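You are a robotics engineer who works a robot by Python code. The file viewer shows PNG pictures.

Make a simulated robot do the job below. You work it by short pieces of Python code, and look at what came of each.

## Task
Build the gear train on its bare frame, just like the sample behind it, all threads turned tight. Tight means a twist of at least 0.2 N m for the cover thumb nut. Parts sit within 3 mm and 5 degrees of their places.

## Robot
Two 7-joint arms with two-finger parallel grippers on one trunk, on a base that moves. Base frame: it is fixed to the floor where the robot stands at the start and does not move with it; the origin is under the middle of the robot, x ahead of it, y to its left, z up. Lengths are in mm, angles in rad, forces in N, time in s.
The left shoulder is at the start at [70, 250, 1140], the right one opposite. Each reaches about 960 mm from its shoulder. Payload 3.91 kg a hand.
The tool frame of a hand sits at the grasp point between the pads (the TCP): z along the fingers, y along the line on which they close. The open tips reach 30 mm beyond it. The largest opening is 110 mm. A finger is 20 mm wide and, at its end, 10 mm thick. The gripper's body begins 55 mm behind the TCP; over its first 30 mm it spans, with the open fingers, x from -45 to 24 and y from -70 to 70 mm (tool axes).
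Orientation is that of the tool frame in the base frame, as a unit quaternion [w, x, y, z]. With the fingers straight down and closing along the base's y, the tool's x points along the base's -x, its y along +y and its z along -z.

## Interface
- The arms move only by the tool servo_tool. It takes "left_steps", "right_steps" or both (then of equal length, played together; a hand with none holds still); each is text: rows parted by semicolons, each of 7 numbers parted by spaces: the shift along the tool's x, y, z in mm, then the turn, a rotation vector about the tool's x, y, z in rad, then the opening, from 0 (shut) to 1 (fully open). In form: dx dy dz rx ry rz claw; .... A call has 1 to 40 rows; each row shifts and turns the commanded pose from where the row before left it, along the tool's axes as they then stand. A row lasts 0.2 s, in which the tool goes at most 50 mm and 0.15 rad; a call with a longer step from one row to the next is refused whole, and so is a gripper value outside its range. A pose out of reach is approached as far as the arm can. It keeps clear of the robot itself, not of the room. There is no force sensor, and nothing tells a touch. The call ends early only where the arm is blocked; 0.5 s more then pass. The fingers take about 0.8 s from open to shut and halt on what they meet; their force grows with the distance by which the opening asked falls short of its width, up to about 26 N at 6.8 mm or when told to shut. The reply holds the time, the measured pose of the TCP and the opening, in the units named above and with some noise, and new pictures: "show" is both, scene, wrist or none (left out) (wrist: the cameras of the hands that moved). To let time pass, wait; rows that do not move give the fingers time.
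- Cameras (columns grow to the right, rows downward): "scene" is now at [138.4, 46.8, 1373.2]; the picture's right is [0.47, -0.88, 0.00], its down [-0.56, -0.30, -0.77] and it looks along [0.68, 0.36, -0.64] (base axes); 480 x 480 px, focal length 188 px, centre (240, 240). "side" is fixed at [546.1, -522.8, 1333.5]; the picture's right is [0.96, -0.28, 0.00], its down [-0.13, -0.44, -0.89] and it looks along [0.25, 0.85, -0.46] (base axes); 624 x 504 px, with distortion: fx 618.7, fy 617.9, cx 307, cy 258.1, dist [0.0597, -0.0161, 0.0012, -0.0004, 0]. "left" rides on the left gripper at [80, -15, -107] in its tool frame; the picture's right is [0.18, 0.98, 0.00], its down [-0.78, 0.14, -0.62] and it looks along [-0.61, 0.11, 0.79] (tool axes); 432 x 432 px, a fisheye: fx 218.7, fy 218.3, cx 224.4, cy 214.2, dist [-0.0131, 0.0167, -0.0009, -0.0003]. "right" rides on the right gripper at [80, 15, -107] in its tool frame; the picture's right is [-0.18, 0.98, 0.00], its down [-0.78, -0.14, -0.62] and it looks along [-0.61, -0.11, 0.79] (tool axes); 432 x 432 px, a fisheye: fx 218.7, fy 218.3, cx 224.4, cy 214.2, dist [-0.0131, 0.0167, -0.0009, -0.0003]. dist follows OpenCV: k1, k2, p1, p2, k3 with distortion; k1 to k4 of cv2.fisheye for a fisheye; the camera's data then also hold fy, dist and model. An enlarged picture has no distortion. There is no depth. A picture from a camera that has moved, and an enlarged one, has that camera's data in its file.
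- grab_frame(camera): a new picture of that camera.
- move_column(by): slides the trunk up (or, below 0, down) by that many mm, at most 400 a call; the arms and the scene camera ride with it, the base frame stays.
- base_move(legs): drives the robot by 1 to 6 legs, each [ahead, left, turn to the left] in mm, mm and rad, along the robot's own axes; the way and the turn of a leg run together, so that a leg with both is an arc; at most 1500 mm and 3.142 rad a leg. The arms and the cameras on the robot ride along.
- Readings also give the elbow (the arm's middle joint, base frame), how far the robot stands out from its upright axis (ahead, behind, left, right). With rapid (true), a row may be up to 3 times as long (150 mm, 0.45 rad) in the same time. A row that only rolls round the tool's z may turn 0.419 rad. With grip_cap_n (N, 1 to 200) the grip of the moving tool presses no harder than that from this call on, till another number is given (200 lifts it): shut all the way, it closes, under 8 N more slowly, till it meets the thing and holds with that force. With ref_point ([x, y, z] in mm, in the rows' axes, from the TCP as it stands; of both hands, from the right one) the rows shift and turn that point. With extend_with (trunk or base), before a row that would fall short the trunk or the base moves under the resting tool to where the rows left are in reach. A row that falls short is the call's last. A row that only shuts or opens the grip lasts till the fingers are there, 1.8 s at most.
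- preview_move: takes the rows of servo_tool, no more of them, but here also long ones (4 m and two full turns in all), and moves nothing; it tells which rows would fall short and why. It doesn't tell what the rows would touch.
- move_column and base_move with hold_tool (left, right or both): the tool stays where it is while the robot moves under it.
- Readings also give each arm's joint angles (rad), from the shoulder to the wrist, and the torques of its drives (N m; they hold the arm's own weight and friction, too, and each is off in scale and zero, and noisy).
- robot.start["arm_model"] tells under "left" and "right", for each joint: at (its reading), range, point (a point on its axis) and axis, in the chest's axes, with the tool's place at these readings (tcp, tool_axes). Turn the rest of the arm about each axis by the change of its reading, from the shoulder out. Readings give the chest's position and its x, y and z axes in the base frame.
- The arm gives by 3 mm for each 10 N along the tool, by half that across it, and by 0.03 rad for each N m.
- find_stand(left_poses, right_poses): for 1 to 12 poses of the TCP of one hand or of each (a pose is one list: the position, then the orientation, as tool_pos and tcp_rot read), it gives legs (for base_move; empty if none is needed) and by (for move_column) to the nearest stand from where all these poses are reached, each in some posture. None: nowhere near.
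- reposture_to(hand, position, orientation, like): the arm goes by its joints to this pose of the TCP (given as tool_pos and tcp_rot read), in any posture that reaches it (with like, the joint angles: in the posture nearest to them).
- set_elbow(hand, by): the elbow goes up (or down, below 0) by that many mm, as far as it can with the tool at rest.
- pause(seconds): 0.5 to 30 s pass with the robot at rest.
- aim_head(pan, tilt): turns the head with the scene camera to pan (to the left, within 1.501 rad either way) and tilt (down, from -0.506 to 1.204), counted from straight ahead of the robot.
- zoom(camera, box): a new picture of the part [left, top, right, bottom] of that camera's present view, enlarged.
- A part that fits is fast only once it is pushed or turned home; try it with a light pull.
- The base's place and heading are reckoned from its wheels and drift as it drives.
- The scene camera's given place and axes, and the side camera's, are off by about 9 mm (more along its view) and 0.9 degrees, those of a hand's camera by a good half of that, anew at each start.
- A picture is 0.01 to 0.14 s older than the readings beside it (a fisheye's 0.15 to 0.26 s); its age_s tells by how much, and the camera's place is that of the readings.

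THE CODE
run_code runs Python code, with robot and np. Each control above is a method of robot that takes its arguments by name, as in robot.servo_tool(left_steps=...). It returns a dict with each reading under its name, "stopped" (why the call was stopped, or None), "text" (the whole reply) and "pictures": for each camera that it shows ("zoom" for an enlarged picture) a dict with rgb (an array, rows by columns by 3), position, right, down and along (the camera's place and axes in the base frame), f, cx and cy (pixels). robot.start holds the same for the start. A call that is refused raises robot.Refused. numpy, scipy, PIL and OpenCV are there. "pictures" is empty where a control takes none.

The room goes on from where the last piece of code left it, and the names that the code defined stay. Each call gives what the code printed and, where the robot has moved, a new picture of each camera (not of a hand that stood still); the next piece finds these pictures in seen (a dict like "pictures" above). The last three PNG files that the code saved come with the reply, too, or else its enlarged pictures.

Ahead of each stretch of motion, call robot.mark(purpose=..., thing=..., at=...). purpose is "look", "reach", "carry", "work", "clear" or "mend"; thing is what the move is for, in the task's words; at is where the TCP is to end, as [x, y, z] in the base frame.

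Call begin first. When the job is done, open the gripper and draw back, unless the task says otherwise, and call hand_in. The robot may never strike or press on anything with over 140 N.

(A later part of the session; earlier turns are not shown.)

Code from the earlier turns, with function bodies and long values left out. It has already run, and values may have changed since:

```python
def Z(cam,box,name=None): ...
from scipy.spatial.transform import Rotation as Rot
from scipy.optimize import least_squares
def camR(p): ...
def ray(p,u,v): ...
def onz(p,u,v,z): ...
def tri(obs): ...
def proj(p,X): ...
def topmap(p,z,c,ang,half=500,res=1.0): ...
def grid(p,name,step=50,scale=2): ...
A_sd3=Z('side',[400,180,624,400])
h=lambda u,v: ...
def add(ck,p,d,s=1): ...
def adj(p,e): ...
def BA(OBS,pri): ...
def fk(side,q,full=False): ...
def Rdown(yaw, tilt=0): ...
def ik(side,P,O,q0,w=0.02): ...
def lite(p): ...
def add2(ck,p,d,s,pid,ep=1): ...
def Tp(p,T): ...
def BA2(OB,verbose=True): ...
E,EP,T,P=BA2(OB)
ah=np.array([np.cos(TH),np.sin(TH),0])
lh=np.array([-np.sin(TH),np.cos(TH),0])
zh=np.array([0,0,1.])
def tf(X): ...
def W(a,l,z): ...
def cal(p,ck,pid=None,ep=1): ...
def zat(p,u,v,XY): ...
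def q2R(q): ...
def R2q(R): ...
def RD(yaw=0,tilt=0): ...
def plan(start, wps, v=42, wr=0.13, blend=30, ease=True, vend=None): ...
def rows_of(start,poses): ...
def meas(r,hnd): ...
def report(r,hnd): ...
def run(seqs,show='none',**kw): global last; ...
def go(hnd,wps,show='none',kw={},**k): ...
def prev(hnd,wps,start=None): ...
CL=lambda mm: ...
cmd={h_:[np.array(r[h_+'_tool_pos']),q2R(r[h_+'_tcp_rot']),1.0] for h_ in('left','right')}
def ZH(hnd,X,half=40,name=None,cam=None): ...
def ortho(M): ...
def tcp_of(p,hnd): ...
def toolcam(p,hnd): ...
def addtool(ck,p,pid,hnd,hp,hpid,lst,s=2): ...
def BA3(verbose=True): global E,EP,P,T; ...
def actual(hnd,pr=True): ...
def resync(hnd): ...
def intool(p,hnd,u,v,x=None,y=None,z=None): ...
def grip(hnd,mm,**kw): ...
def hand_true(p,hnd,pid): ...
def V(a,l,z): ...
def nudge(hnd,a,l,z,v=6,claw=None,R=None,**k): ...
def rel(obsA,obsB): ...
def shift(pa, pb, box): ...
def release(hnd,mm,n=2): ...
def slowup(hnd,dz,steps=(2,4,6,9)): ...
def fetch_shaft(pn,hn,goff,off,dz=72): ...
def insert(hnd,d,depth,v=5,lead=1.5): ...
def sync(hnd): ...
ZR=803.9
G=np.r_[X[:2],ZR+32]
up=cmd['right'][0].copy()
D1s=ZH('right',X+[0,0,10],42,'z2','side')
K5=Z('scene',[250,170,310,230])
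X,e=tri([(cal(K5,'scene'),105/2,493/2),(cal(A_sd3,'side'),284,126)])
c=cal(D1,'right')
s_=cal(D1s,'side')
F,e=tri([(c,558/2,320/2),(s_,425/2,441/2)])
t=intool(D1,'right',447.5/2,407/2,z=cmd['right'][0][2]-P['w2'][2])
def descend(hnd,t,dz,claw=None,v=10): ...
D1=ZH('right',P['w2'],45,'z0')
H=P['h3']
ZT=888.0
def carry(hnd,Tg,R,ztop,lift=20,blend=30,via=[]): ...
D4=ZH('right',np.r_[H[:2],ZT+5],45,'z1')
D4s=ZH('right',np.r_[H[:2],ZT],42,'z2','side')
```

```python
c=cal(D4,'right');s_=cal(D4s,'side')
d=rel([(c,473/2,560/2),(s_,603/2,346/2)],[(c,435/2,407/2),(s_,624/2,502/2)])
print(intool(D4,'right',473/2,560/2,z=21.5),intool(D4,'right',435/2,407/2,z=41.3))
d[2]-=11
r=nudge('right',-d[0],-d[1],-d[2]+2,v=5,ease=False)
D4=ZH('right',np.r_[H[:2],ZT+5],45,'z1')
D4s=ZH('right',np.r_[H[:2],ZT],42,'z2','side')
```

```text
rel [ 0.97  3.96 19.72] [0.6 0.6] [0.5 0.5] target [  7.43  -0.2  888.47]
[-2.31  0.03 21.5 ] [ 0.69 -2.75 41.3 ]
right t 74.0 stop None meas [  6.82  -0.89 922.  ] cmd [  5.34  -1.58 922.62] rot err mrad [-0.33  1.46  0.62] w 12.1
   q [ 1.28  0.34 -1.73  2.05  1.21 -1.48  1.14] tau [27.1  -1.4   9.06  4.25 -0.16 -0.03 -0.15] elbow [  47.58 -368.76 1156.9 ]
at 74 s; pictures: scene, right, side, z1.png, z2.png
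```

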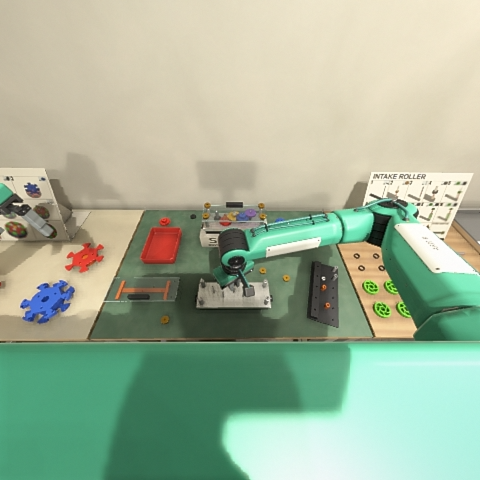

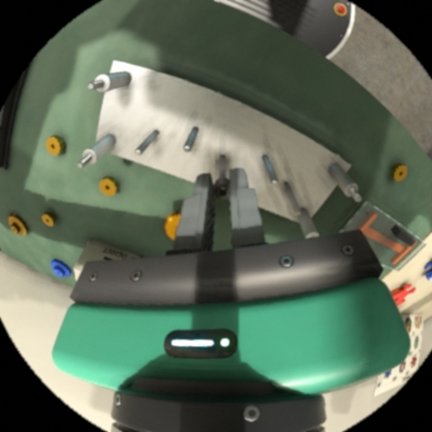

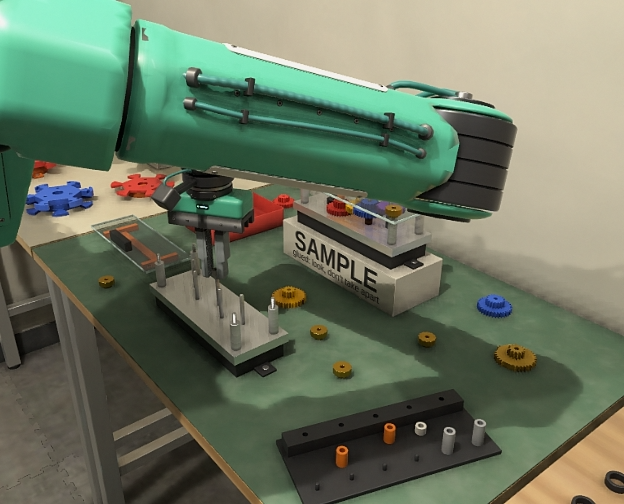

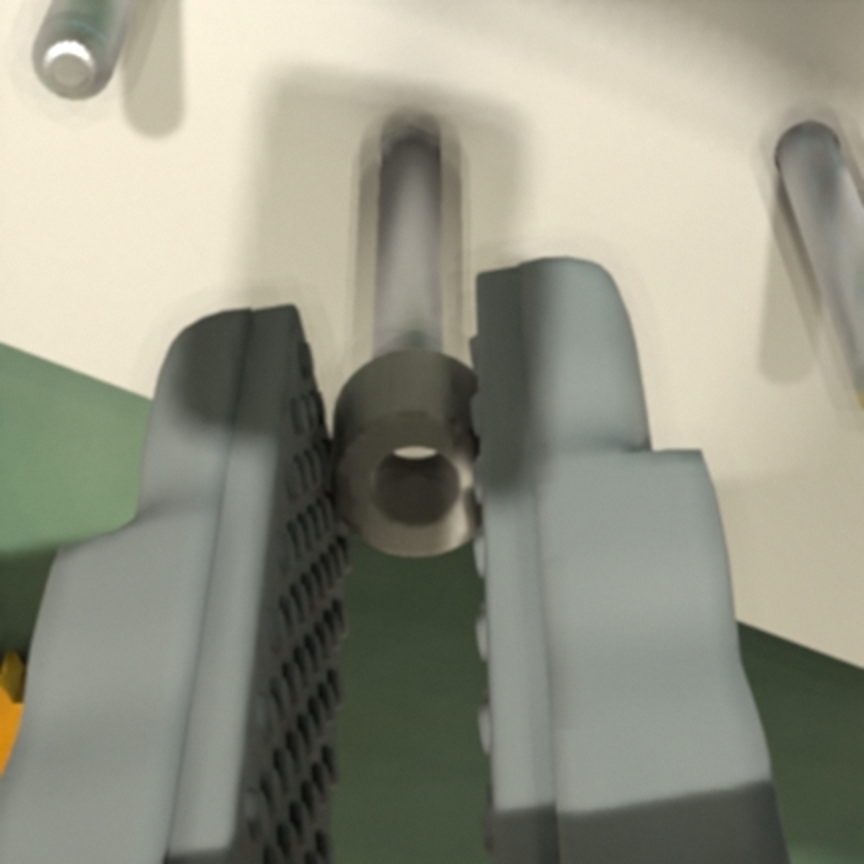

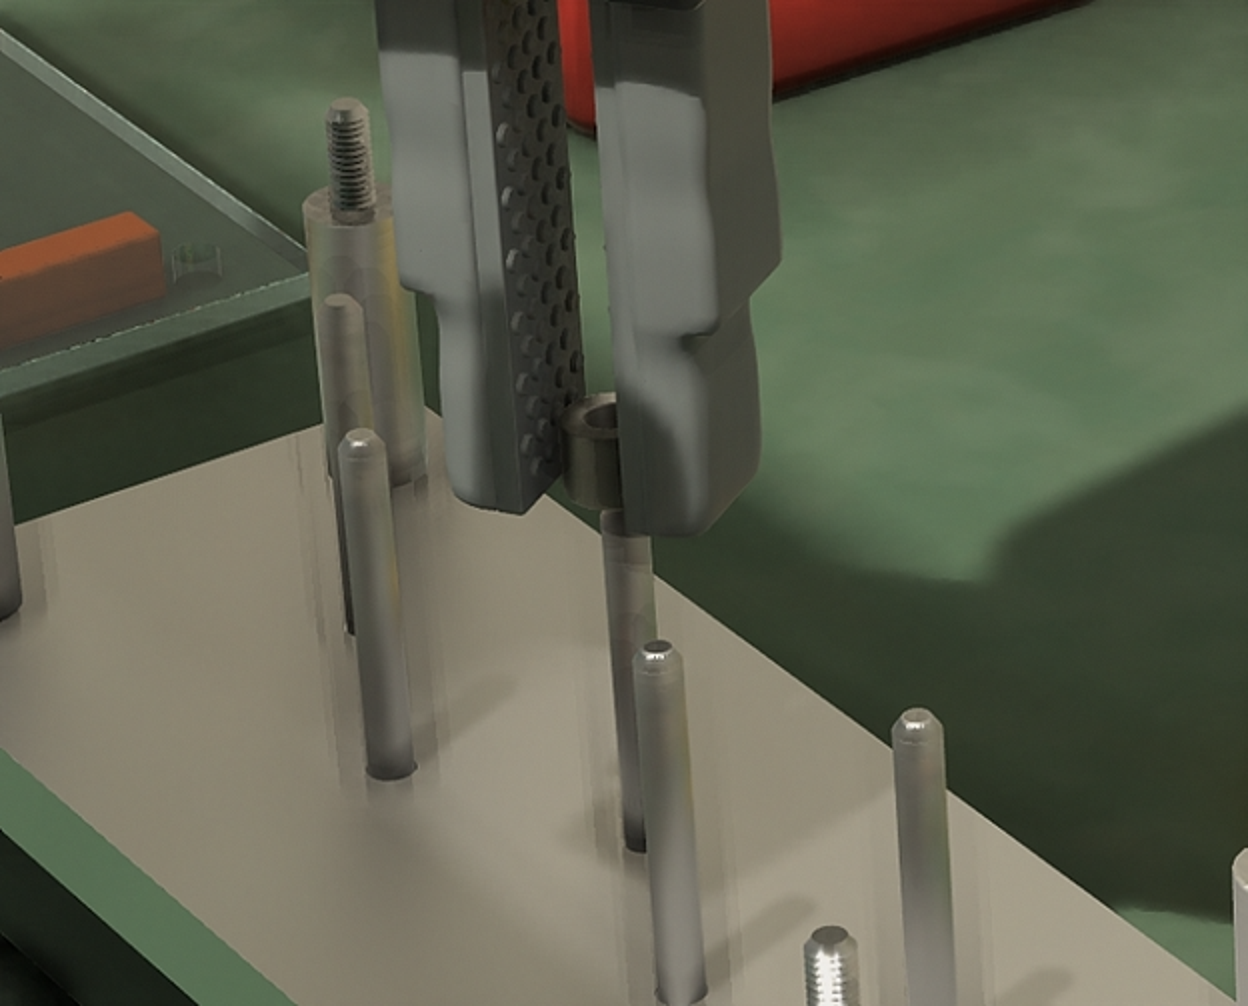

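```python
def pnp(pics_obs,ck,sig=(1.3,.002)):
    # pics_obs: list of (pic,X,u,v) of the same pose; returns pose correction
    def r(e): return np.r_[np.ravel([(proj(adj(p,E[ck]+e),X)-[u,v])/0.7 for p,X,u,v in pics_obs]),e[:3]/sig[0],e[3:]/sig[1]]
    s=least_squares(r,np.zeros(6),x_scale=[1,1,1,.002,.002,.002]);print('  pnp',s.x[:3],s.x[3:]*1000,'res',s.fun[:-6]*.7);return E[ck]+s.x
s_=cal(D4s,'side')
TP={}
for n,uv in dict(t1=(340,301),t2=(359,436),t3=(624,502),t4=(657,647),t5=(917,716)).items():
    TP[n]=onz(s_,uv[0]/2,uv[1]/2,888.0);print(n,tf(TP[n]),tf(TP[n])-tf(P['h'+n[1]]))
e=pnp([(D4,TP['t4'],69/2,68/2),(D4,P['h2'],808/2,152/2),(D4,P['h3'],411/2,146/2)],'right');c=adj(D4,e)
X,er=tri([(c,416/2,487/2),(s_,614/2,417/2)]);d=tf(X)-tf(TP['t3']);print(d,er)
```

```text
t1 [  8.02  70.47 888.  ] [ 0.1  -0.36 48.47]
t2 [ -8.45  36.35 888.  ] [-0.19 -0.13 48.53]
t3 [  8.53   0.76 888.  ] [ 0.2   0.04 48.62]
t4 [ -7.12 -32.54 888.  ] [ 0.01 -0.19 48.63]
t5 [  8.16 -65.49 888.  ] [-0.22 -0.15 48.79]
  pnp [1.92 0.26 0.54] [ 4.83 -0.31  1.25] res [ 0.27 -1.41 -0.27 -2.03  0.    4.  ]
[ 0.18  1.   11.49] [0.1 0.1]
at 74 s; pictures: none, as the robot has not moved
```

```python
r=insert('right',np.array([0.1,0.8,1.0]),10,v=4,lead=0.5)
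D4=ZH('right',np.r_[H[:2],ZT],45,'z1')
```

```text
right t 75.5 stop None meas [  6.74  -3.55 910.7 ] cmd [  5.24  -2.38 911.62] rot err mrad [-0.1  -0.52  0.62] w 12.1
   q [ 1.27  0.34 -1.75  2.04  1.19 -1.45  1.14] tau [26.81 -0.68  9.08  4.06 -0.13  0.13 -0.13] elbow [  48.23 -368.48 1154.2 ]
at 75 s; pictures: scene, right, side, z1.png
```

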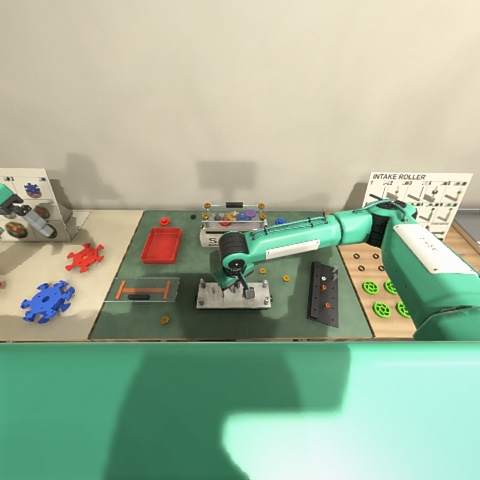

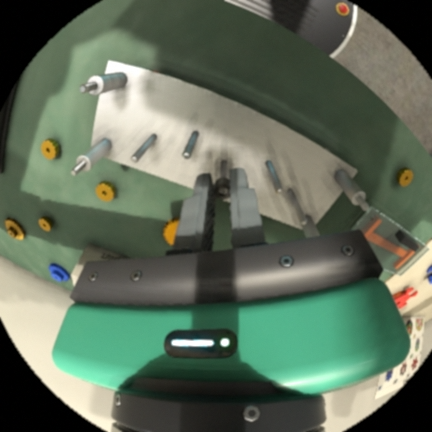

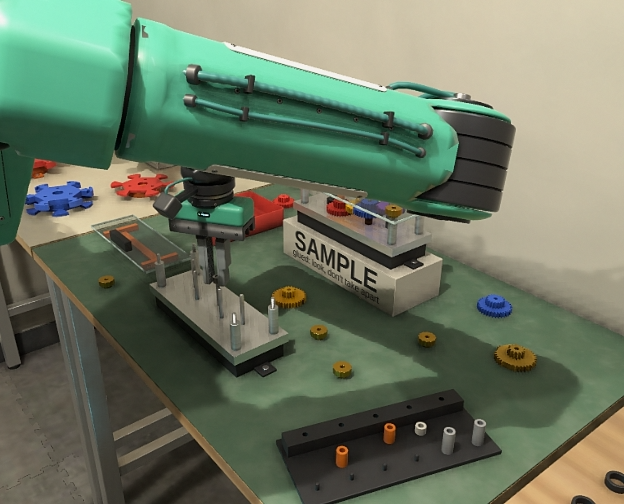

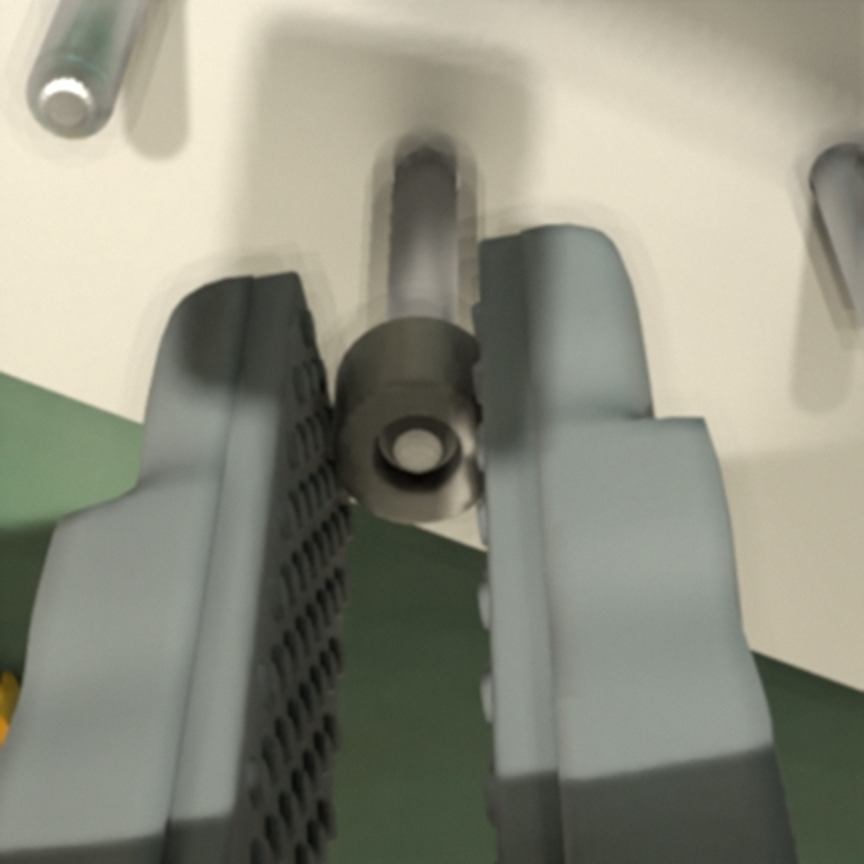

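```python
r=nudge('right',0,0,-38.5,v=12)
D4s=ZH('right',np.r_[H[:2],860],42,'z0','side')
def leave_to(hnd,thing_old,thing,G,R,opn,opn2,hover,zt=935,zt2=None,via=[]):
    robot.mark(purpose='clear',thing=thing_old,at=list(np.r_[cmd[hnd][0][:2],zt]))
    grip(hnd,opn)
    robot.mark(purpose='reach',thing=thing,at=list(G))
    c=cmd[hnd];zt2=zt2 or zt
    r=go(hnd,[(np.r_[c[0][:2],zt+20],c[1],CL(opn))]+via+[(np.r_[G[:2],zt2],R,CL(opn2)),(G+[0,0,hover],R,CL(opn2))],blend=25)
    sync(hnd)
X=P['o1'];G=np.r_[X[:2],ZR+38]
leave_to('right','white spacer','orange spacer',G,RD(-0.3),22,26,24)
D1=ZH('right',X+[0,0,10],55,'z1')
D1s=ZH('right',X+[0,0,10],42,'z2','side')
```

```text
right t 76.9 stop None meas [  6.65  -3.51 872.  ] cmd [  5.24  -2.38 873.12] rot err mrad [ 4.1  -2.06  0.61] w 12.1
   q [ 1.22  0.34 -1.79  1.99  1.12 -1.41  1.12] tau [25.65  0.25  6.59  4.18 -0.07 -0.29 -0.24] elbow [  39.85 -368.72 1131.8 ]
right t 77.4 stop None meas [  7.08  -4.86 873.4 ] cmd [  5.24  -2.38 873.12] rot err mrad [-6.29  0.79 -1.14] w 22.0
   q [ 1.22  0.34 -1.79  1.99  1.12 -1.41  1.12] tau [26.68 -1.09  8.75  4.45 -0.22 -0.08 -0.04] elbow [  40.57 -366.1  1131.1 ]
right t 80.6 stop None meas [ -35.4  -329.76  867.3 ] cmd [ -35.23 -328.34  865.9 ] rot err mrad [-4.44 -0.56  0.01] w 25.2
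   q [ 1.11  1.27 -1.78  2.27  1.   -1.19  1.43] tau [15.18  7.06  6.93  6.32 -0.23 -0.03 -0.01] elbow [-197.99 -632.4  1206.4 ]
  sync [-0.4  -2.27  1.52] [-4.02 -2.38 -1.66] diff [ 0.45  1.7  -0.24]
at 81 s; pictures: scene, right, side, z0.png, z1.png, z2.png
```

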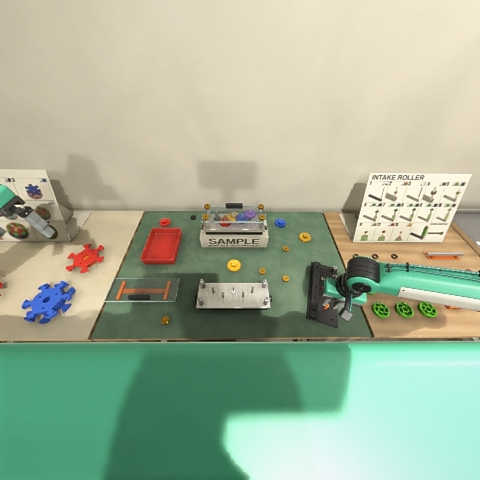

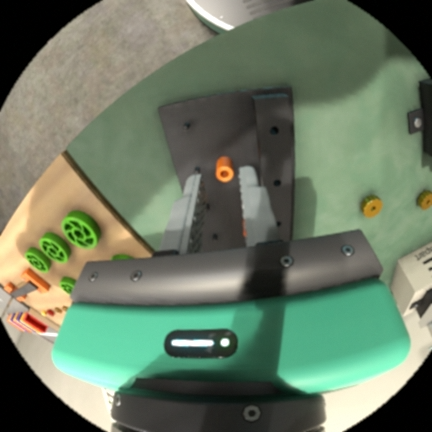

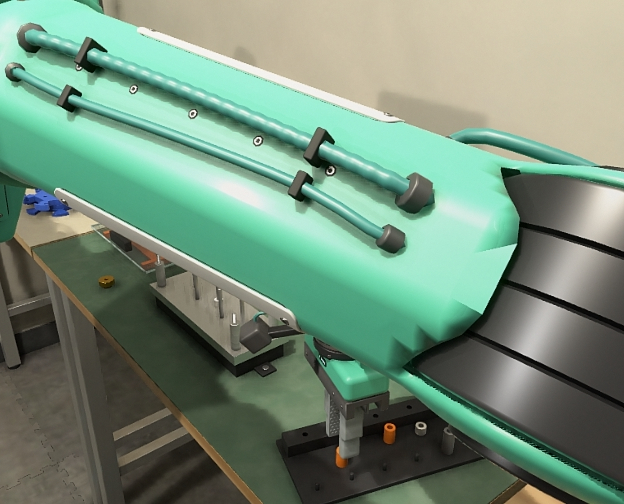

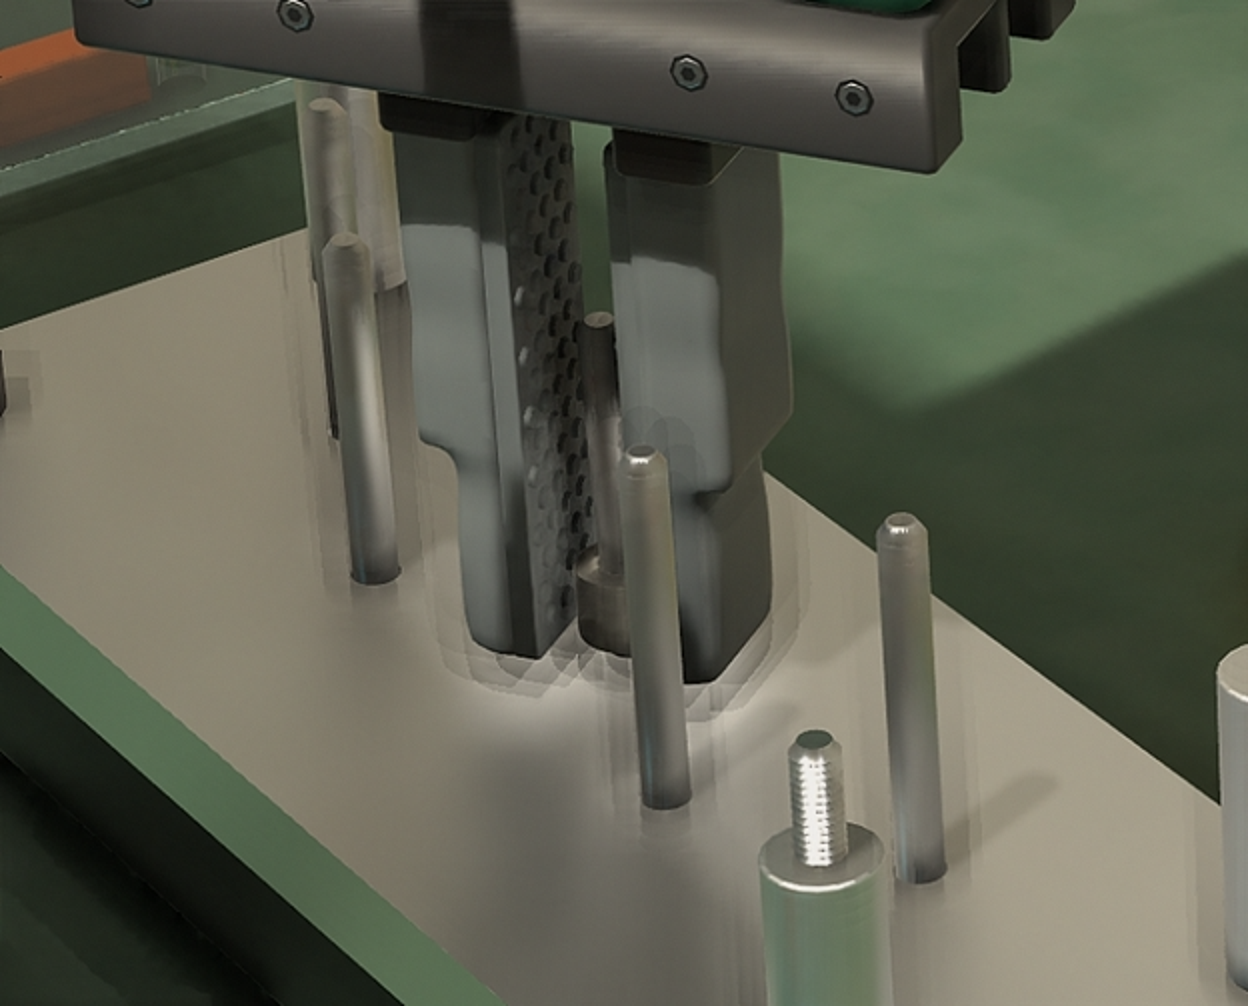

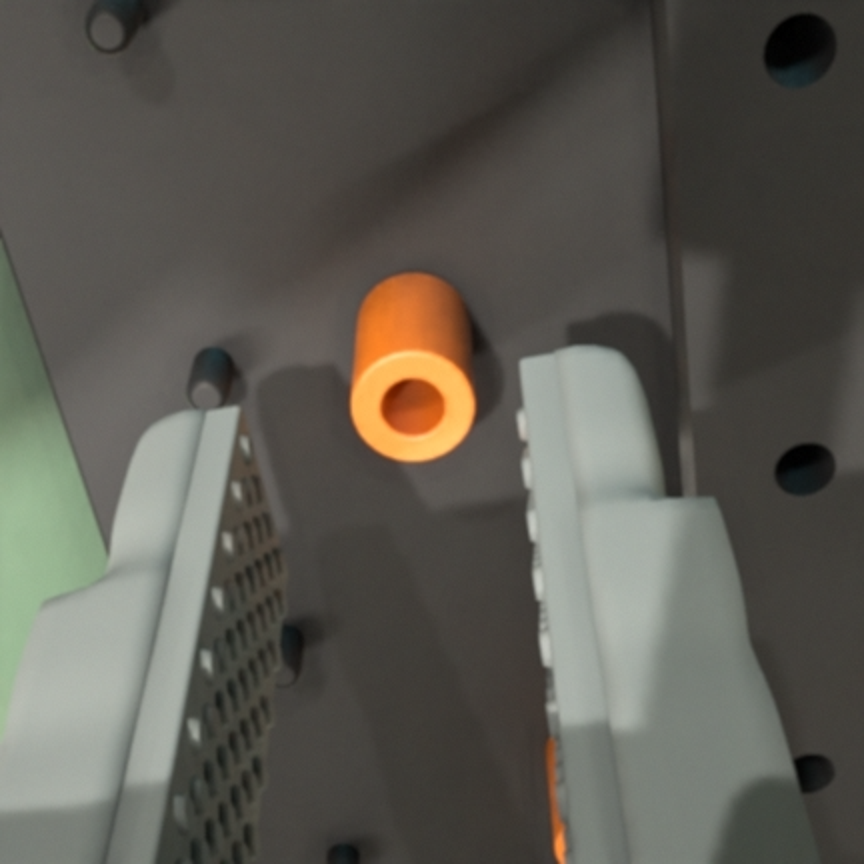

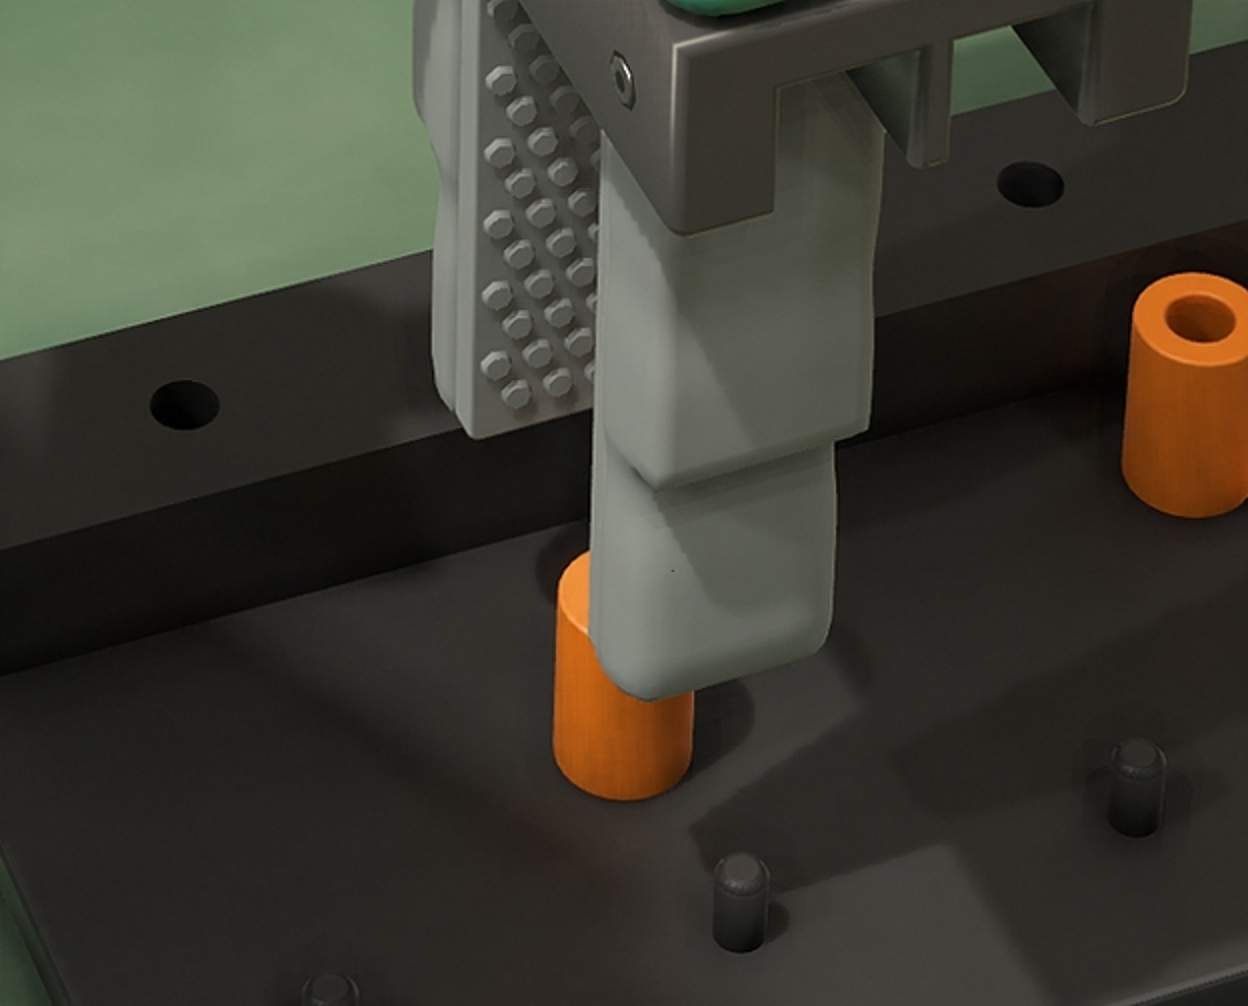

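```python
t=intool(D1,'right',413/2,407/2,z=cmd['right'][0][2]-P['o1'][2]);print(t)
descend('right',t,cmd['right'][0][2]-(ZR+30+9.5),21)
grip('right',0)
H=P['h4']
robot.mark(purpose='carry',thing='orange spacer',at=list(H+[0,0,40]))
carry('right',np.r_[H[:2],ZT+39.5+12]+V(1.0,-2.5,0),RD(0.6),965,blend=25)
sync('right')
D4=ZH('right',np.r_[H[:2],ZT+5],45,'z1')
D4s=ZH('right',np.r_[H[:2],ZT],42,'z2','side')
```

```text
[ 0.91  1.67 41.67]
right t 81.8 stop None meas [ -33.69 -326.25  842.2 ] cmd [ -36.   -328.75  843.39] rot err mrad [-0.41  1.82  1.67] w 21.1
   q [ 1.06  1.23 -1.79  2.22  0.96 -1.15  1.45] tau [14.99  7.04  7.02  5.11 -0.42  0.03 -0.14] elbow [-191.05 -619.98 1194.  ]
right t 82.3 stop None meas [ -34.08 -325.88  842.6 ] cmd [ -36.   -328.75  843.39] rot err mrad [-0.52 -4.5   1.68] w 11.9
   q [ 1.06  1.23 -1.79  2.23  0.95 -1.15  1.46] tau [16.69  7.4   6.85  5.1  -0.24  0.04 -0.1 ] elbow [-186.37 -623.12 1192.9 ]
right t 86.1 stop None meas [ -6.46 -33.71 937.6 ] cmd [ -6.13 -34.85 939.5 ] rot err mrad [7.95 0.89 2.24] w 11.9
   q [ 1.3   0.42 -1.73  2.15  1.22 -1.48  1.15] tau [25.92  0.19  8.37  4.77 -0.18  0.07 -0.02] elbow [  41.8  -400.02 1167.2 ]
  sync [ 0.01  1.94 -1.3 ] [7.22 0.53 2.12] diff [-0.67 -1.6  -1.21]
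at 86 s; pictures: scene, right, side, z1.png, z2.png
```

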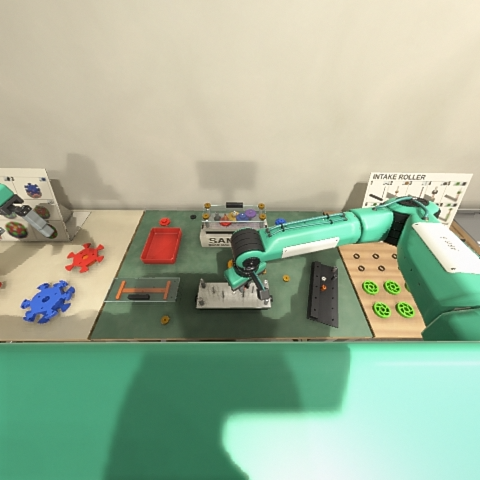

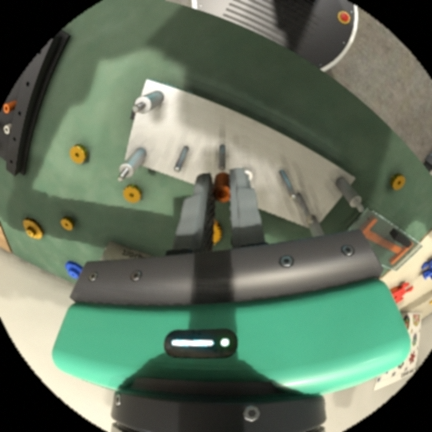

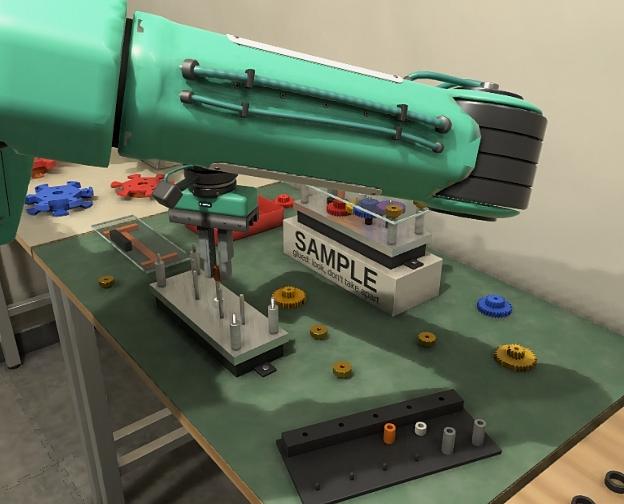

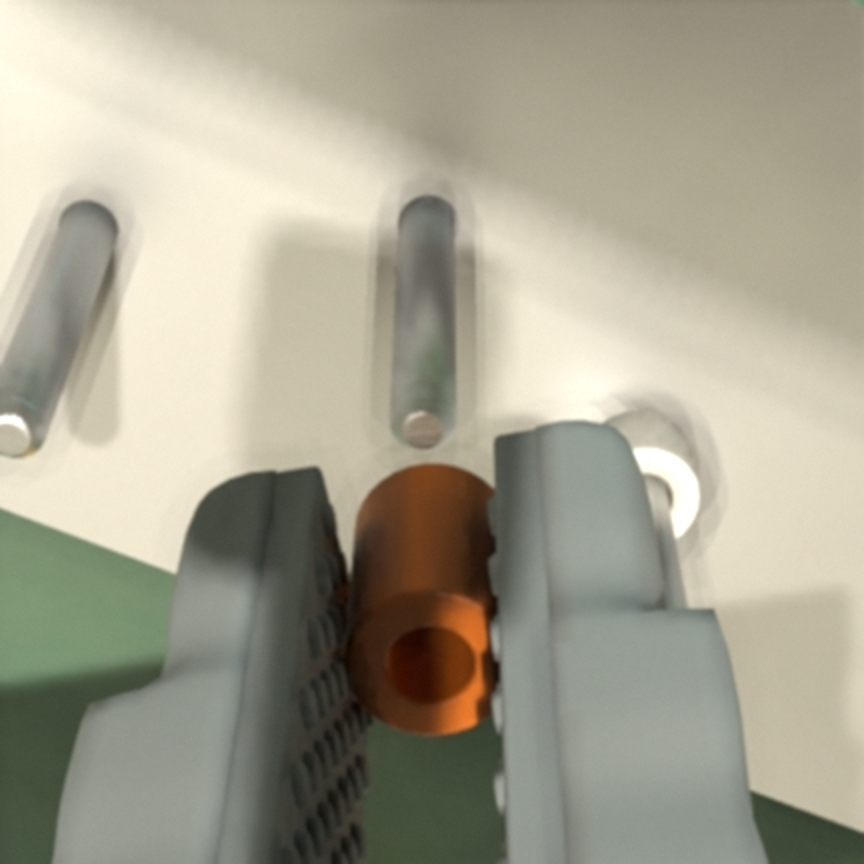

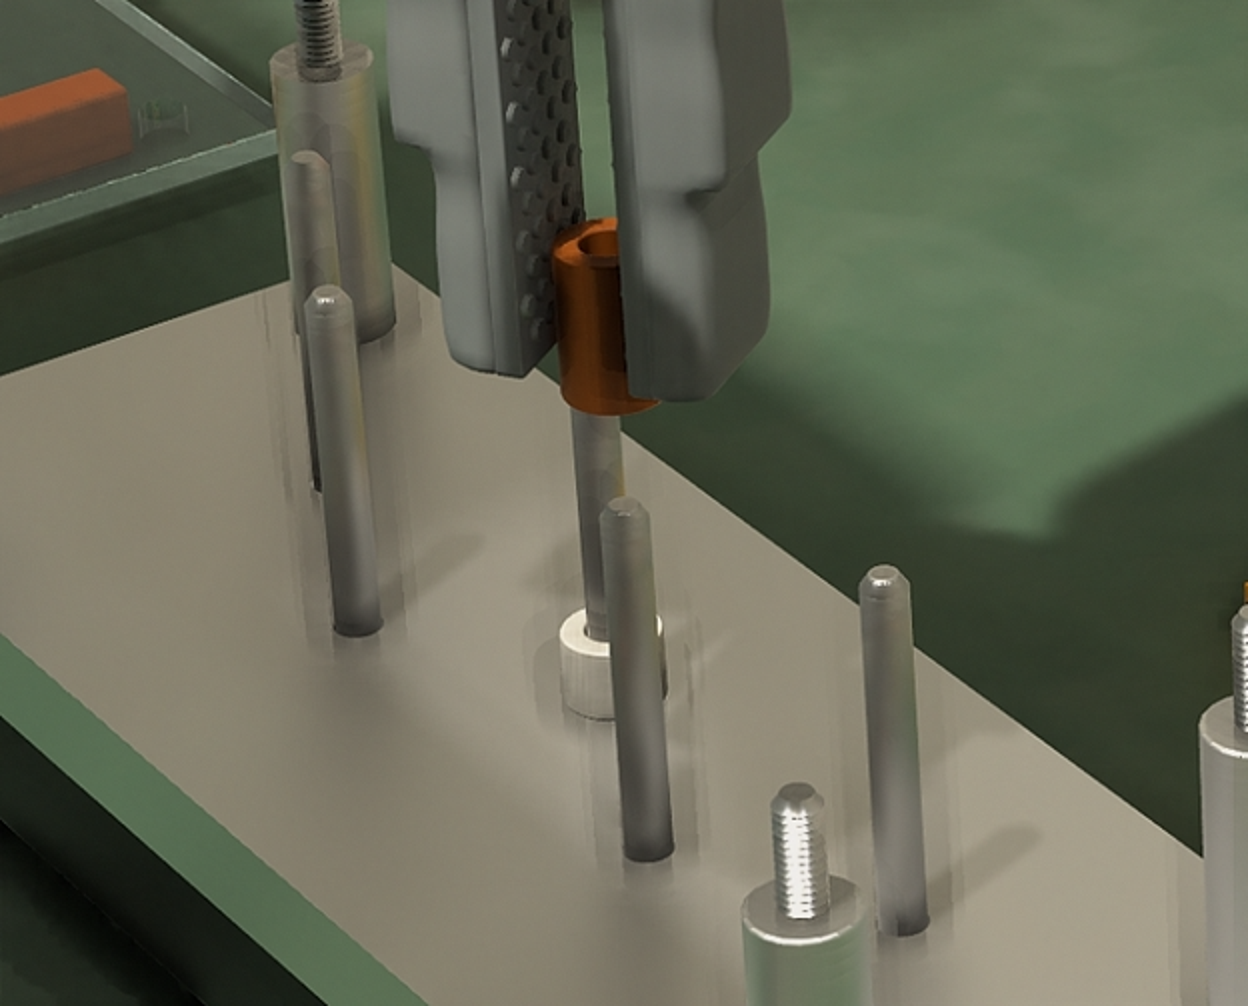

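```python
c=cal(D4,'right');s_=cal(D4s,'side')
tg=[(c,422/2,429/2),(s_,624/2,504/2)]
d=rel([(c,431/2,665/2),(s_,605/2,245/2)],tg)
d2=rel([(c,429/2,527/2),(s_,614/2,387/2)],tg)
d=np.array([(d[0]+d2[0])/2,(d[1]+d2[1])/2,d[2]-21]);print(d)
r=insert('right',d,20,v=6,lead=2.5)
D4=ZH('right',np.r_[H[:2],ZT],45,'z1')
```

```text
rel [ 1.38  1.73 33.99] [0.6 0.6] [0.2 0.2] target [ -7.27 -33.25 888.49]
rel [ 0.59  1.06 15.36] [0.4 0.4] [0.2 0.2] target [ -7.27 -33.25 888.49]
[ 0.99  1.4  12.99]
right t 88.3 stop None meas [ -6.27 -33.78 905.7 ] cmd [ -7.11 -34.31 905.21] rot err mrad [-1.48  2.13  0.13] w 11.9
   q [ 1.25  0.42 -1.76  2.11  1.15 -1.45  1.14] tau [26.64  0.27  8.21  5.48 -0.37  0.07 -0.11] elbow [  32.48 -400.75 1149.  ]
at 88 s; pictures: scene, right, side, z1.png
```

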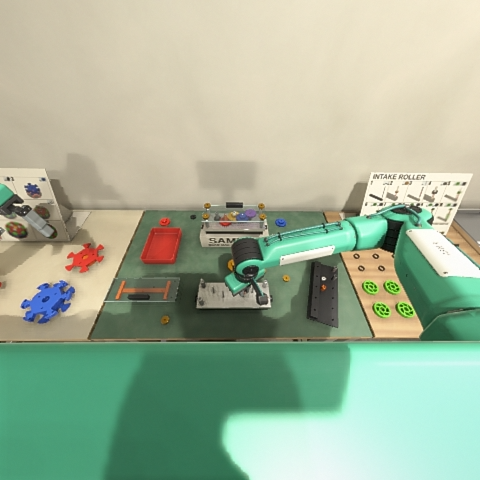

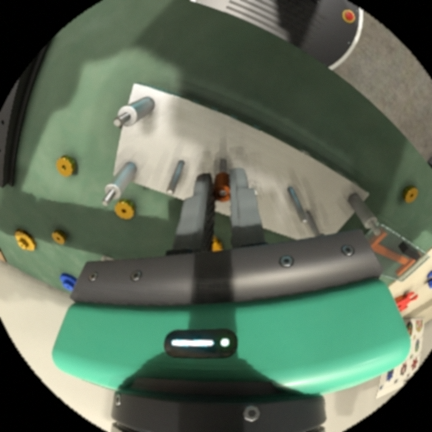

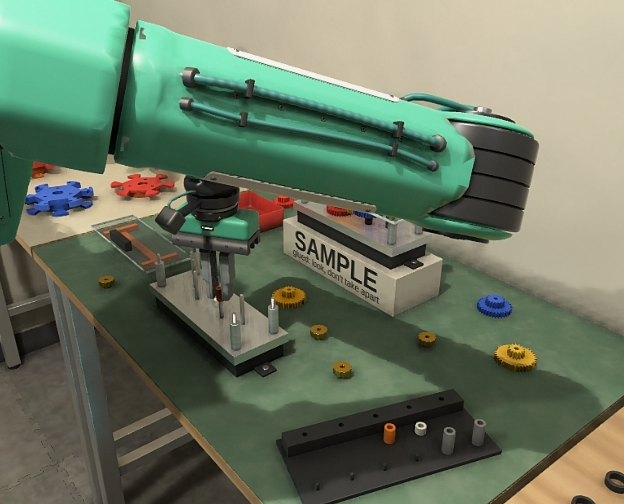

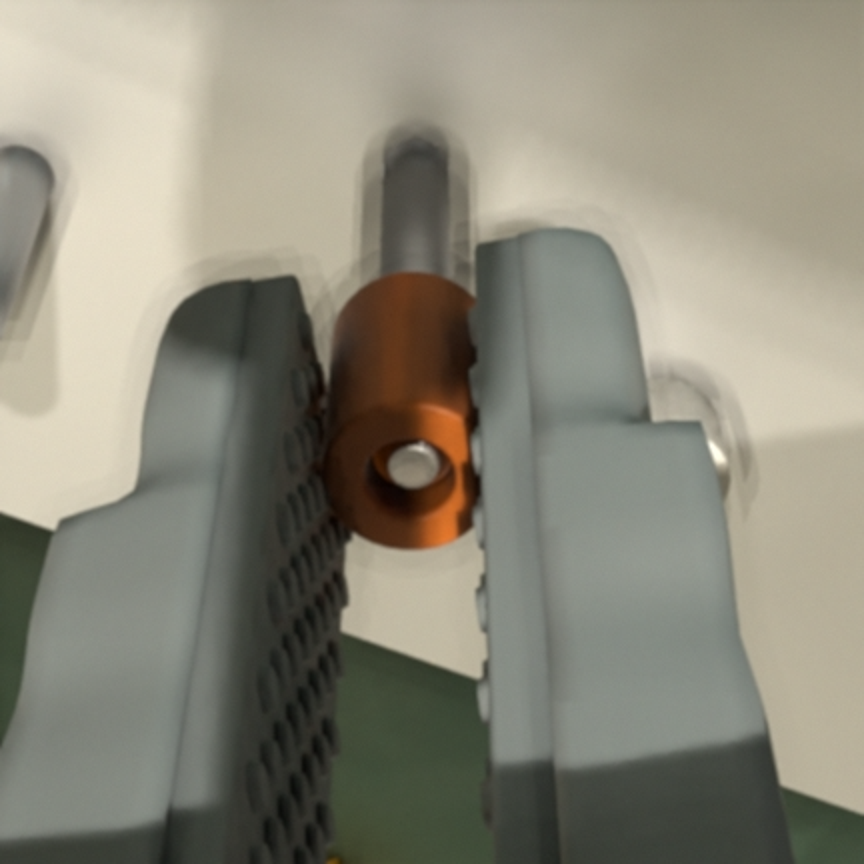

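```python
r=nudge('right',0,0,-29,v=12)
X=P['g1'];G=np.r_[X[:2],ZR+46]
leave_to('right','orange spacer','grey spacer',G,RD(-0.3),22,26,25)
D1=ZH('right',X+[0,0,10],55,'z1')
D1s=ZH('right',W(0,0,865),42,'z2','side')
```

```text
right t 89.6 stop None meas [ -7.66 -34.84 876.2 ] cmd [ -7.11 -34.31 876.21] rot err mrad [-1.48  2.13  0.13] w 11.9
   q [ 1.21  0.42 -1.8   2.07  1.09 -1.41  1.12] tau [26.3   0.45  8.25  5.51 -0.56 -0.16 -0.13] elbow [  26.9  -399.62 1133.2 ]
right t 90.1 stop None meas [ -4.63 -35.07 877.1 ] cmd [ -7.11 -34.31 876.21] rot err mrad [-1.03 -1.85  0.11] w 21.8
   q [ 1.21  0.42 -1.8   2.07  1.09 -1.41  1.12] tau [25.91  0.02  8.05  5.53 -0.36 -0.16 -0.11] elbow [  28.93 -396.66 1130.9 ]
right t 93.6 stop None meas [  75.1  -390.27  876.9 ] cmd [  73.27 -387.75  874.9 ] rot err mrad [-10.76  -0.46   2.01] w 24.9
   q [ 1.21  1.22 -1.7   1.97  1.25 -1.19  1.11] tau [19.51  4.95  8.6   3.   -0.39 -0.02 -0.06] elbow [-177.91 -618.83 1210.8 ]
  sync [ 1.86 -1.96  1.97] [-10.48  -0.52   1.25] diff [-0.06 -1.13  0.07]
at 94 s; pictures: scene, right, side, z1.png, z2.png
```

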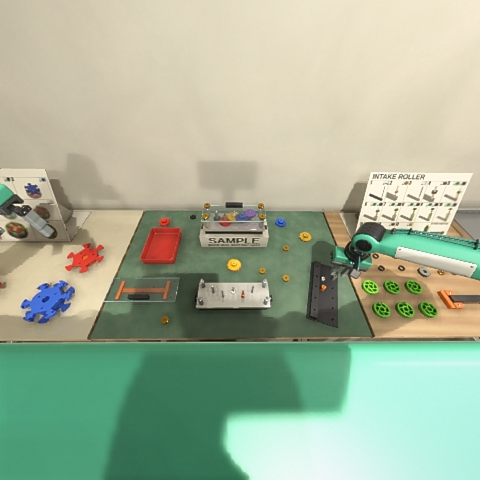

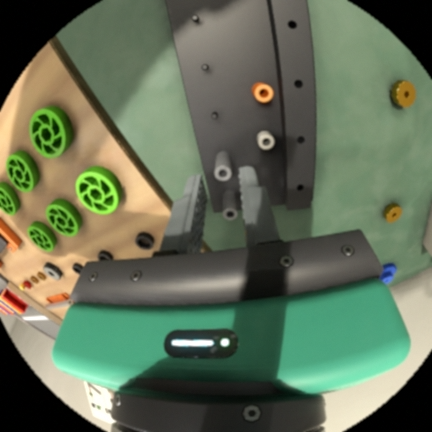

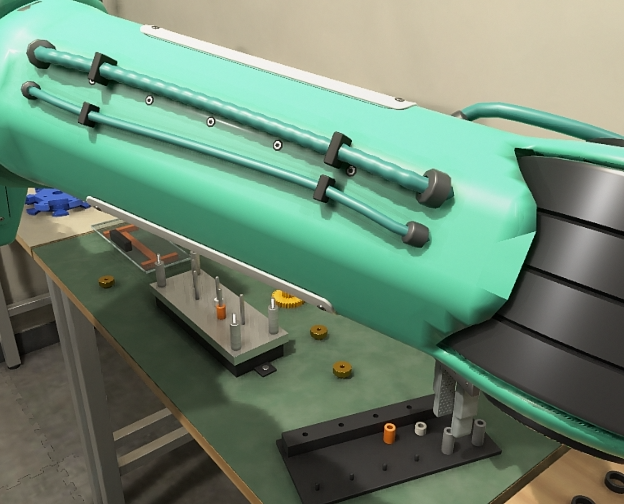

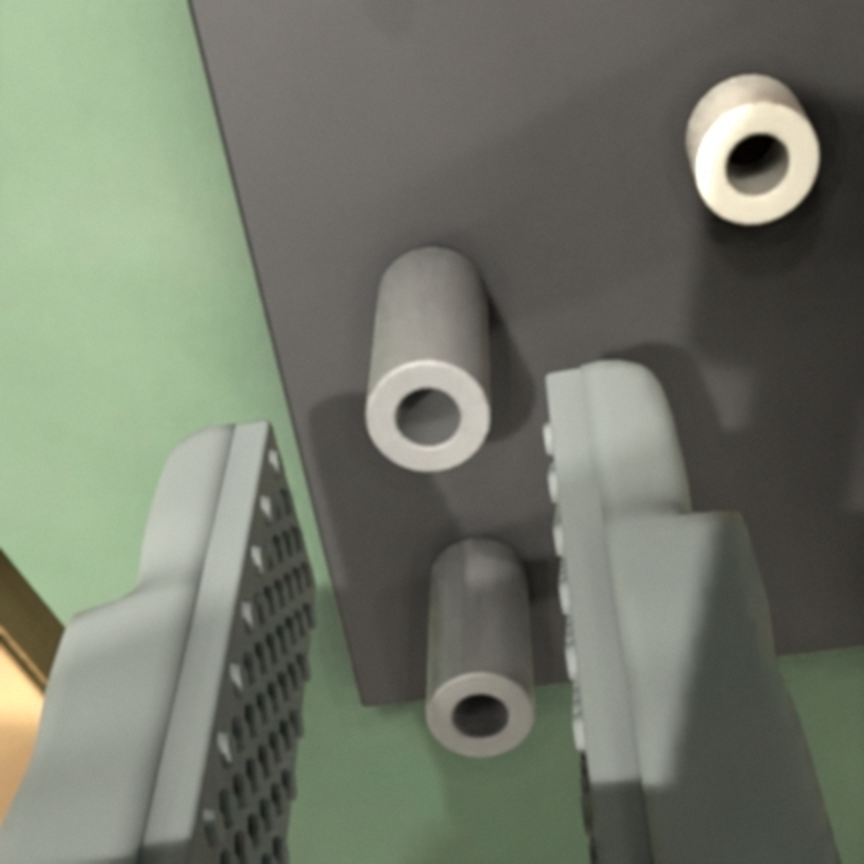

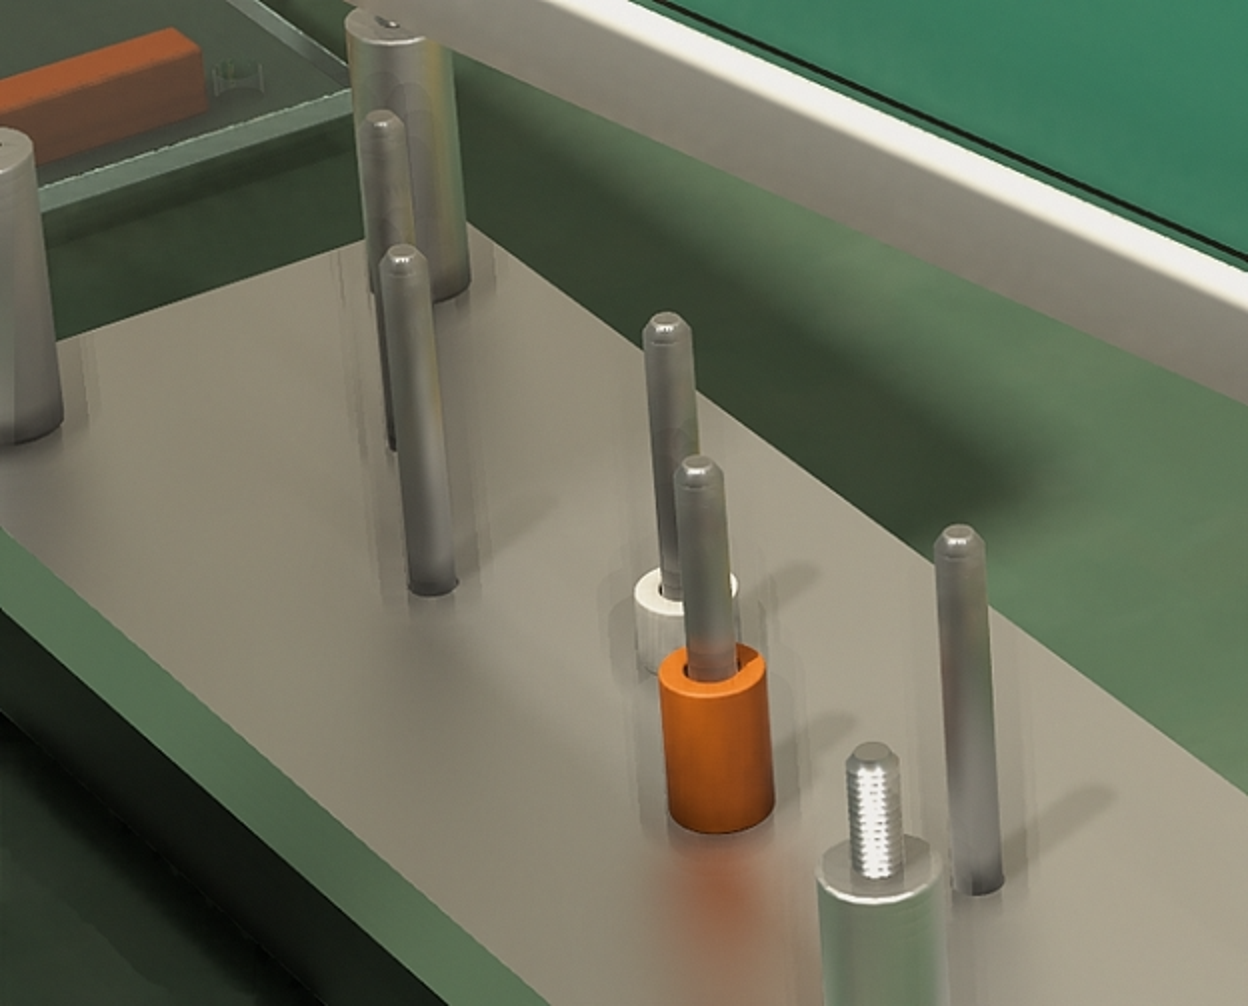

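```python
def descend(hnd,t,dz,claw=None,R=None,v=10):
    c=cmd[hnd];tw=c[1]@np.array(t);dxy=np.r_[tw[:2],0];cl=c[2] if claw is None else CL(claw);R=c[1] if R is None else R
    return go(hnd,[(c[0]+dxy-[0,0,dz*0.35],R,cl),(c[0]+dxy-[0,0,dz],R,cl)],v=v,blend=4)
t=intool(D1,'right',428/2,416/2,z=cmd['right'][0][2]-P['g1'][2]);print(t)
descend('right',t,cmd['right'][0][2]-(ZR+30+15),22,RD(-0.3))
grip('right',0)
H=P['h5']
robot.mark(purpose='carry',thing='grey spacer',at=list(H+[0,0,45]))
carry('right',np.r_[H[:2],ZT+45+12]+V(0.5,-1.5,0),RD(0.6),975,blend=25)
sync('right')
D4=ZH('right',np.r_[H[:2],ZT+10],45,'z1')
D4s=ZH('right',np.r_[H[:2],ZT],42,'z2','side')
```

```text
[ 1.68  0.46 41.91]
right t 94.8 stop None meas [  72.26 -386.57  848.3 ] cmd [  73.69 -389.21  848.9 ] rot err mrad [-1.89  0.66  2.01] w 21.9
   q [ 1.16  1.2  -1.72  1.93  1.22 -1.14  1.12] tau [19.35  6.59  9.14  3.86 -0.44  0.08 -0.16] elbow [-171.82 -617.04 1200.3 ]
right t 95.4 stop None meas [  73.44 -388.22  848.9 ] cmd [  73.69 -389.21  848.9 ] rot err mrad [ 3.11 -3.21  0.01] w 11.9
   q [ 1.16  1.2  -1.71  1.93  1.22 -1.13  1.11] tau [20.79  5.83  7.97  4.5  -0.33 -0.06 -0.09] elbow [-168.02 -619.4  1200.5 ]
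right t 99.8 stop None meas [  9.62 -64.89 947.8 ] cmd [  8.88 -66.84 945.  ] rot err mrad [ 4.2  -1.54 -3.99] w 11.9
   q [ 1.32  0.52 -1.71  2.17  1.24 -1.47  1.08] tau [26.61  0.23  8.98  4.91 -0.22 -0.05  0.04] elbow [  25.2  -433.89 1176.8 ]
  sync [0.75 1.84 2.54] [ 4.81 -2.14 -4.08] diff [-0.03  0.24  0.52]
at 100 s; pictures: scene, right, side, z1.png, z2.png
```

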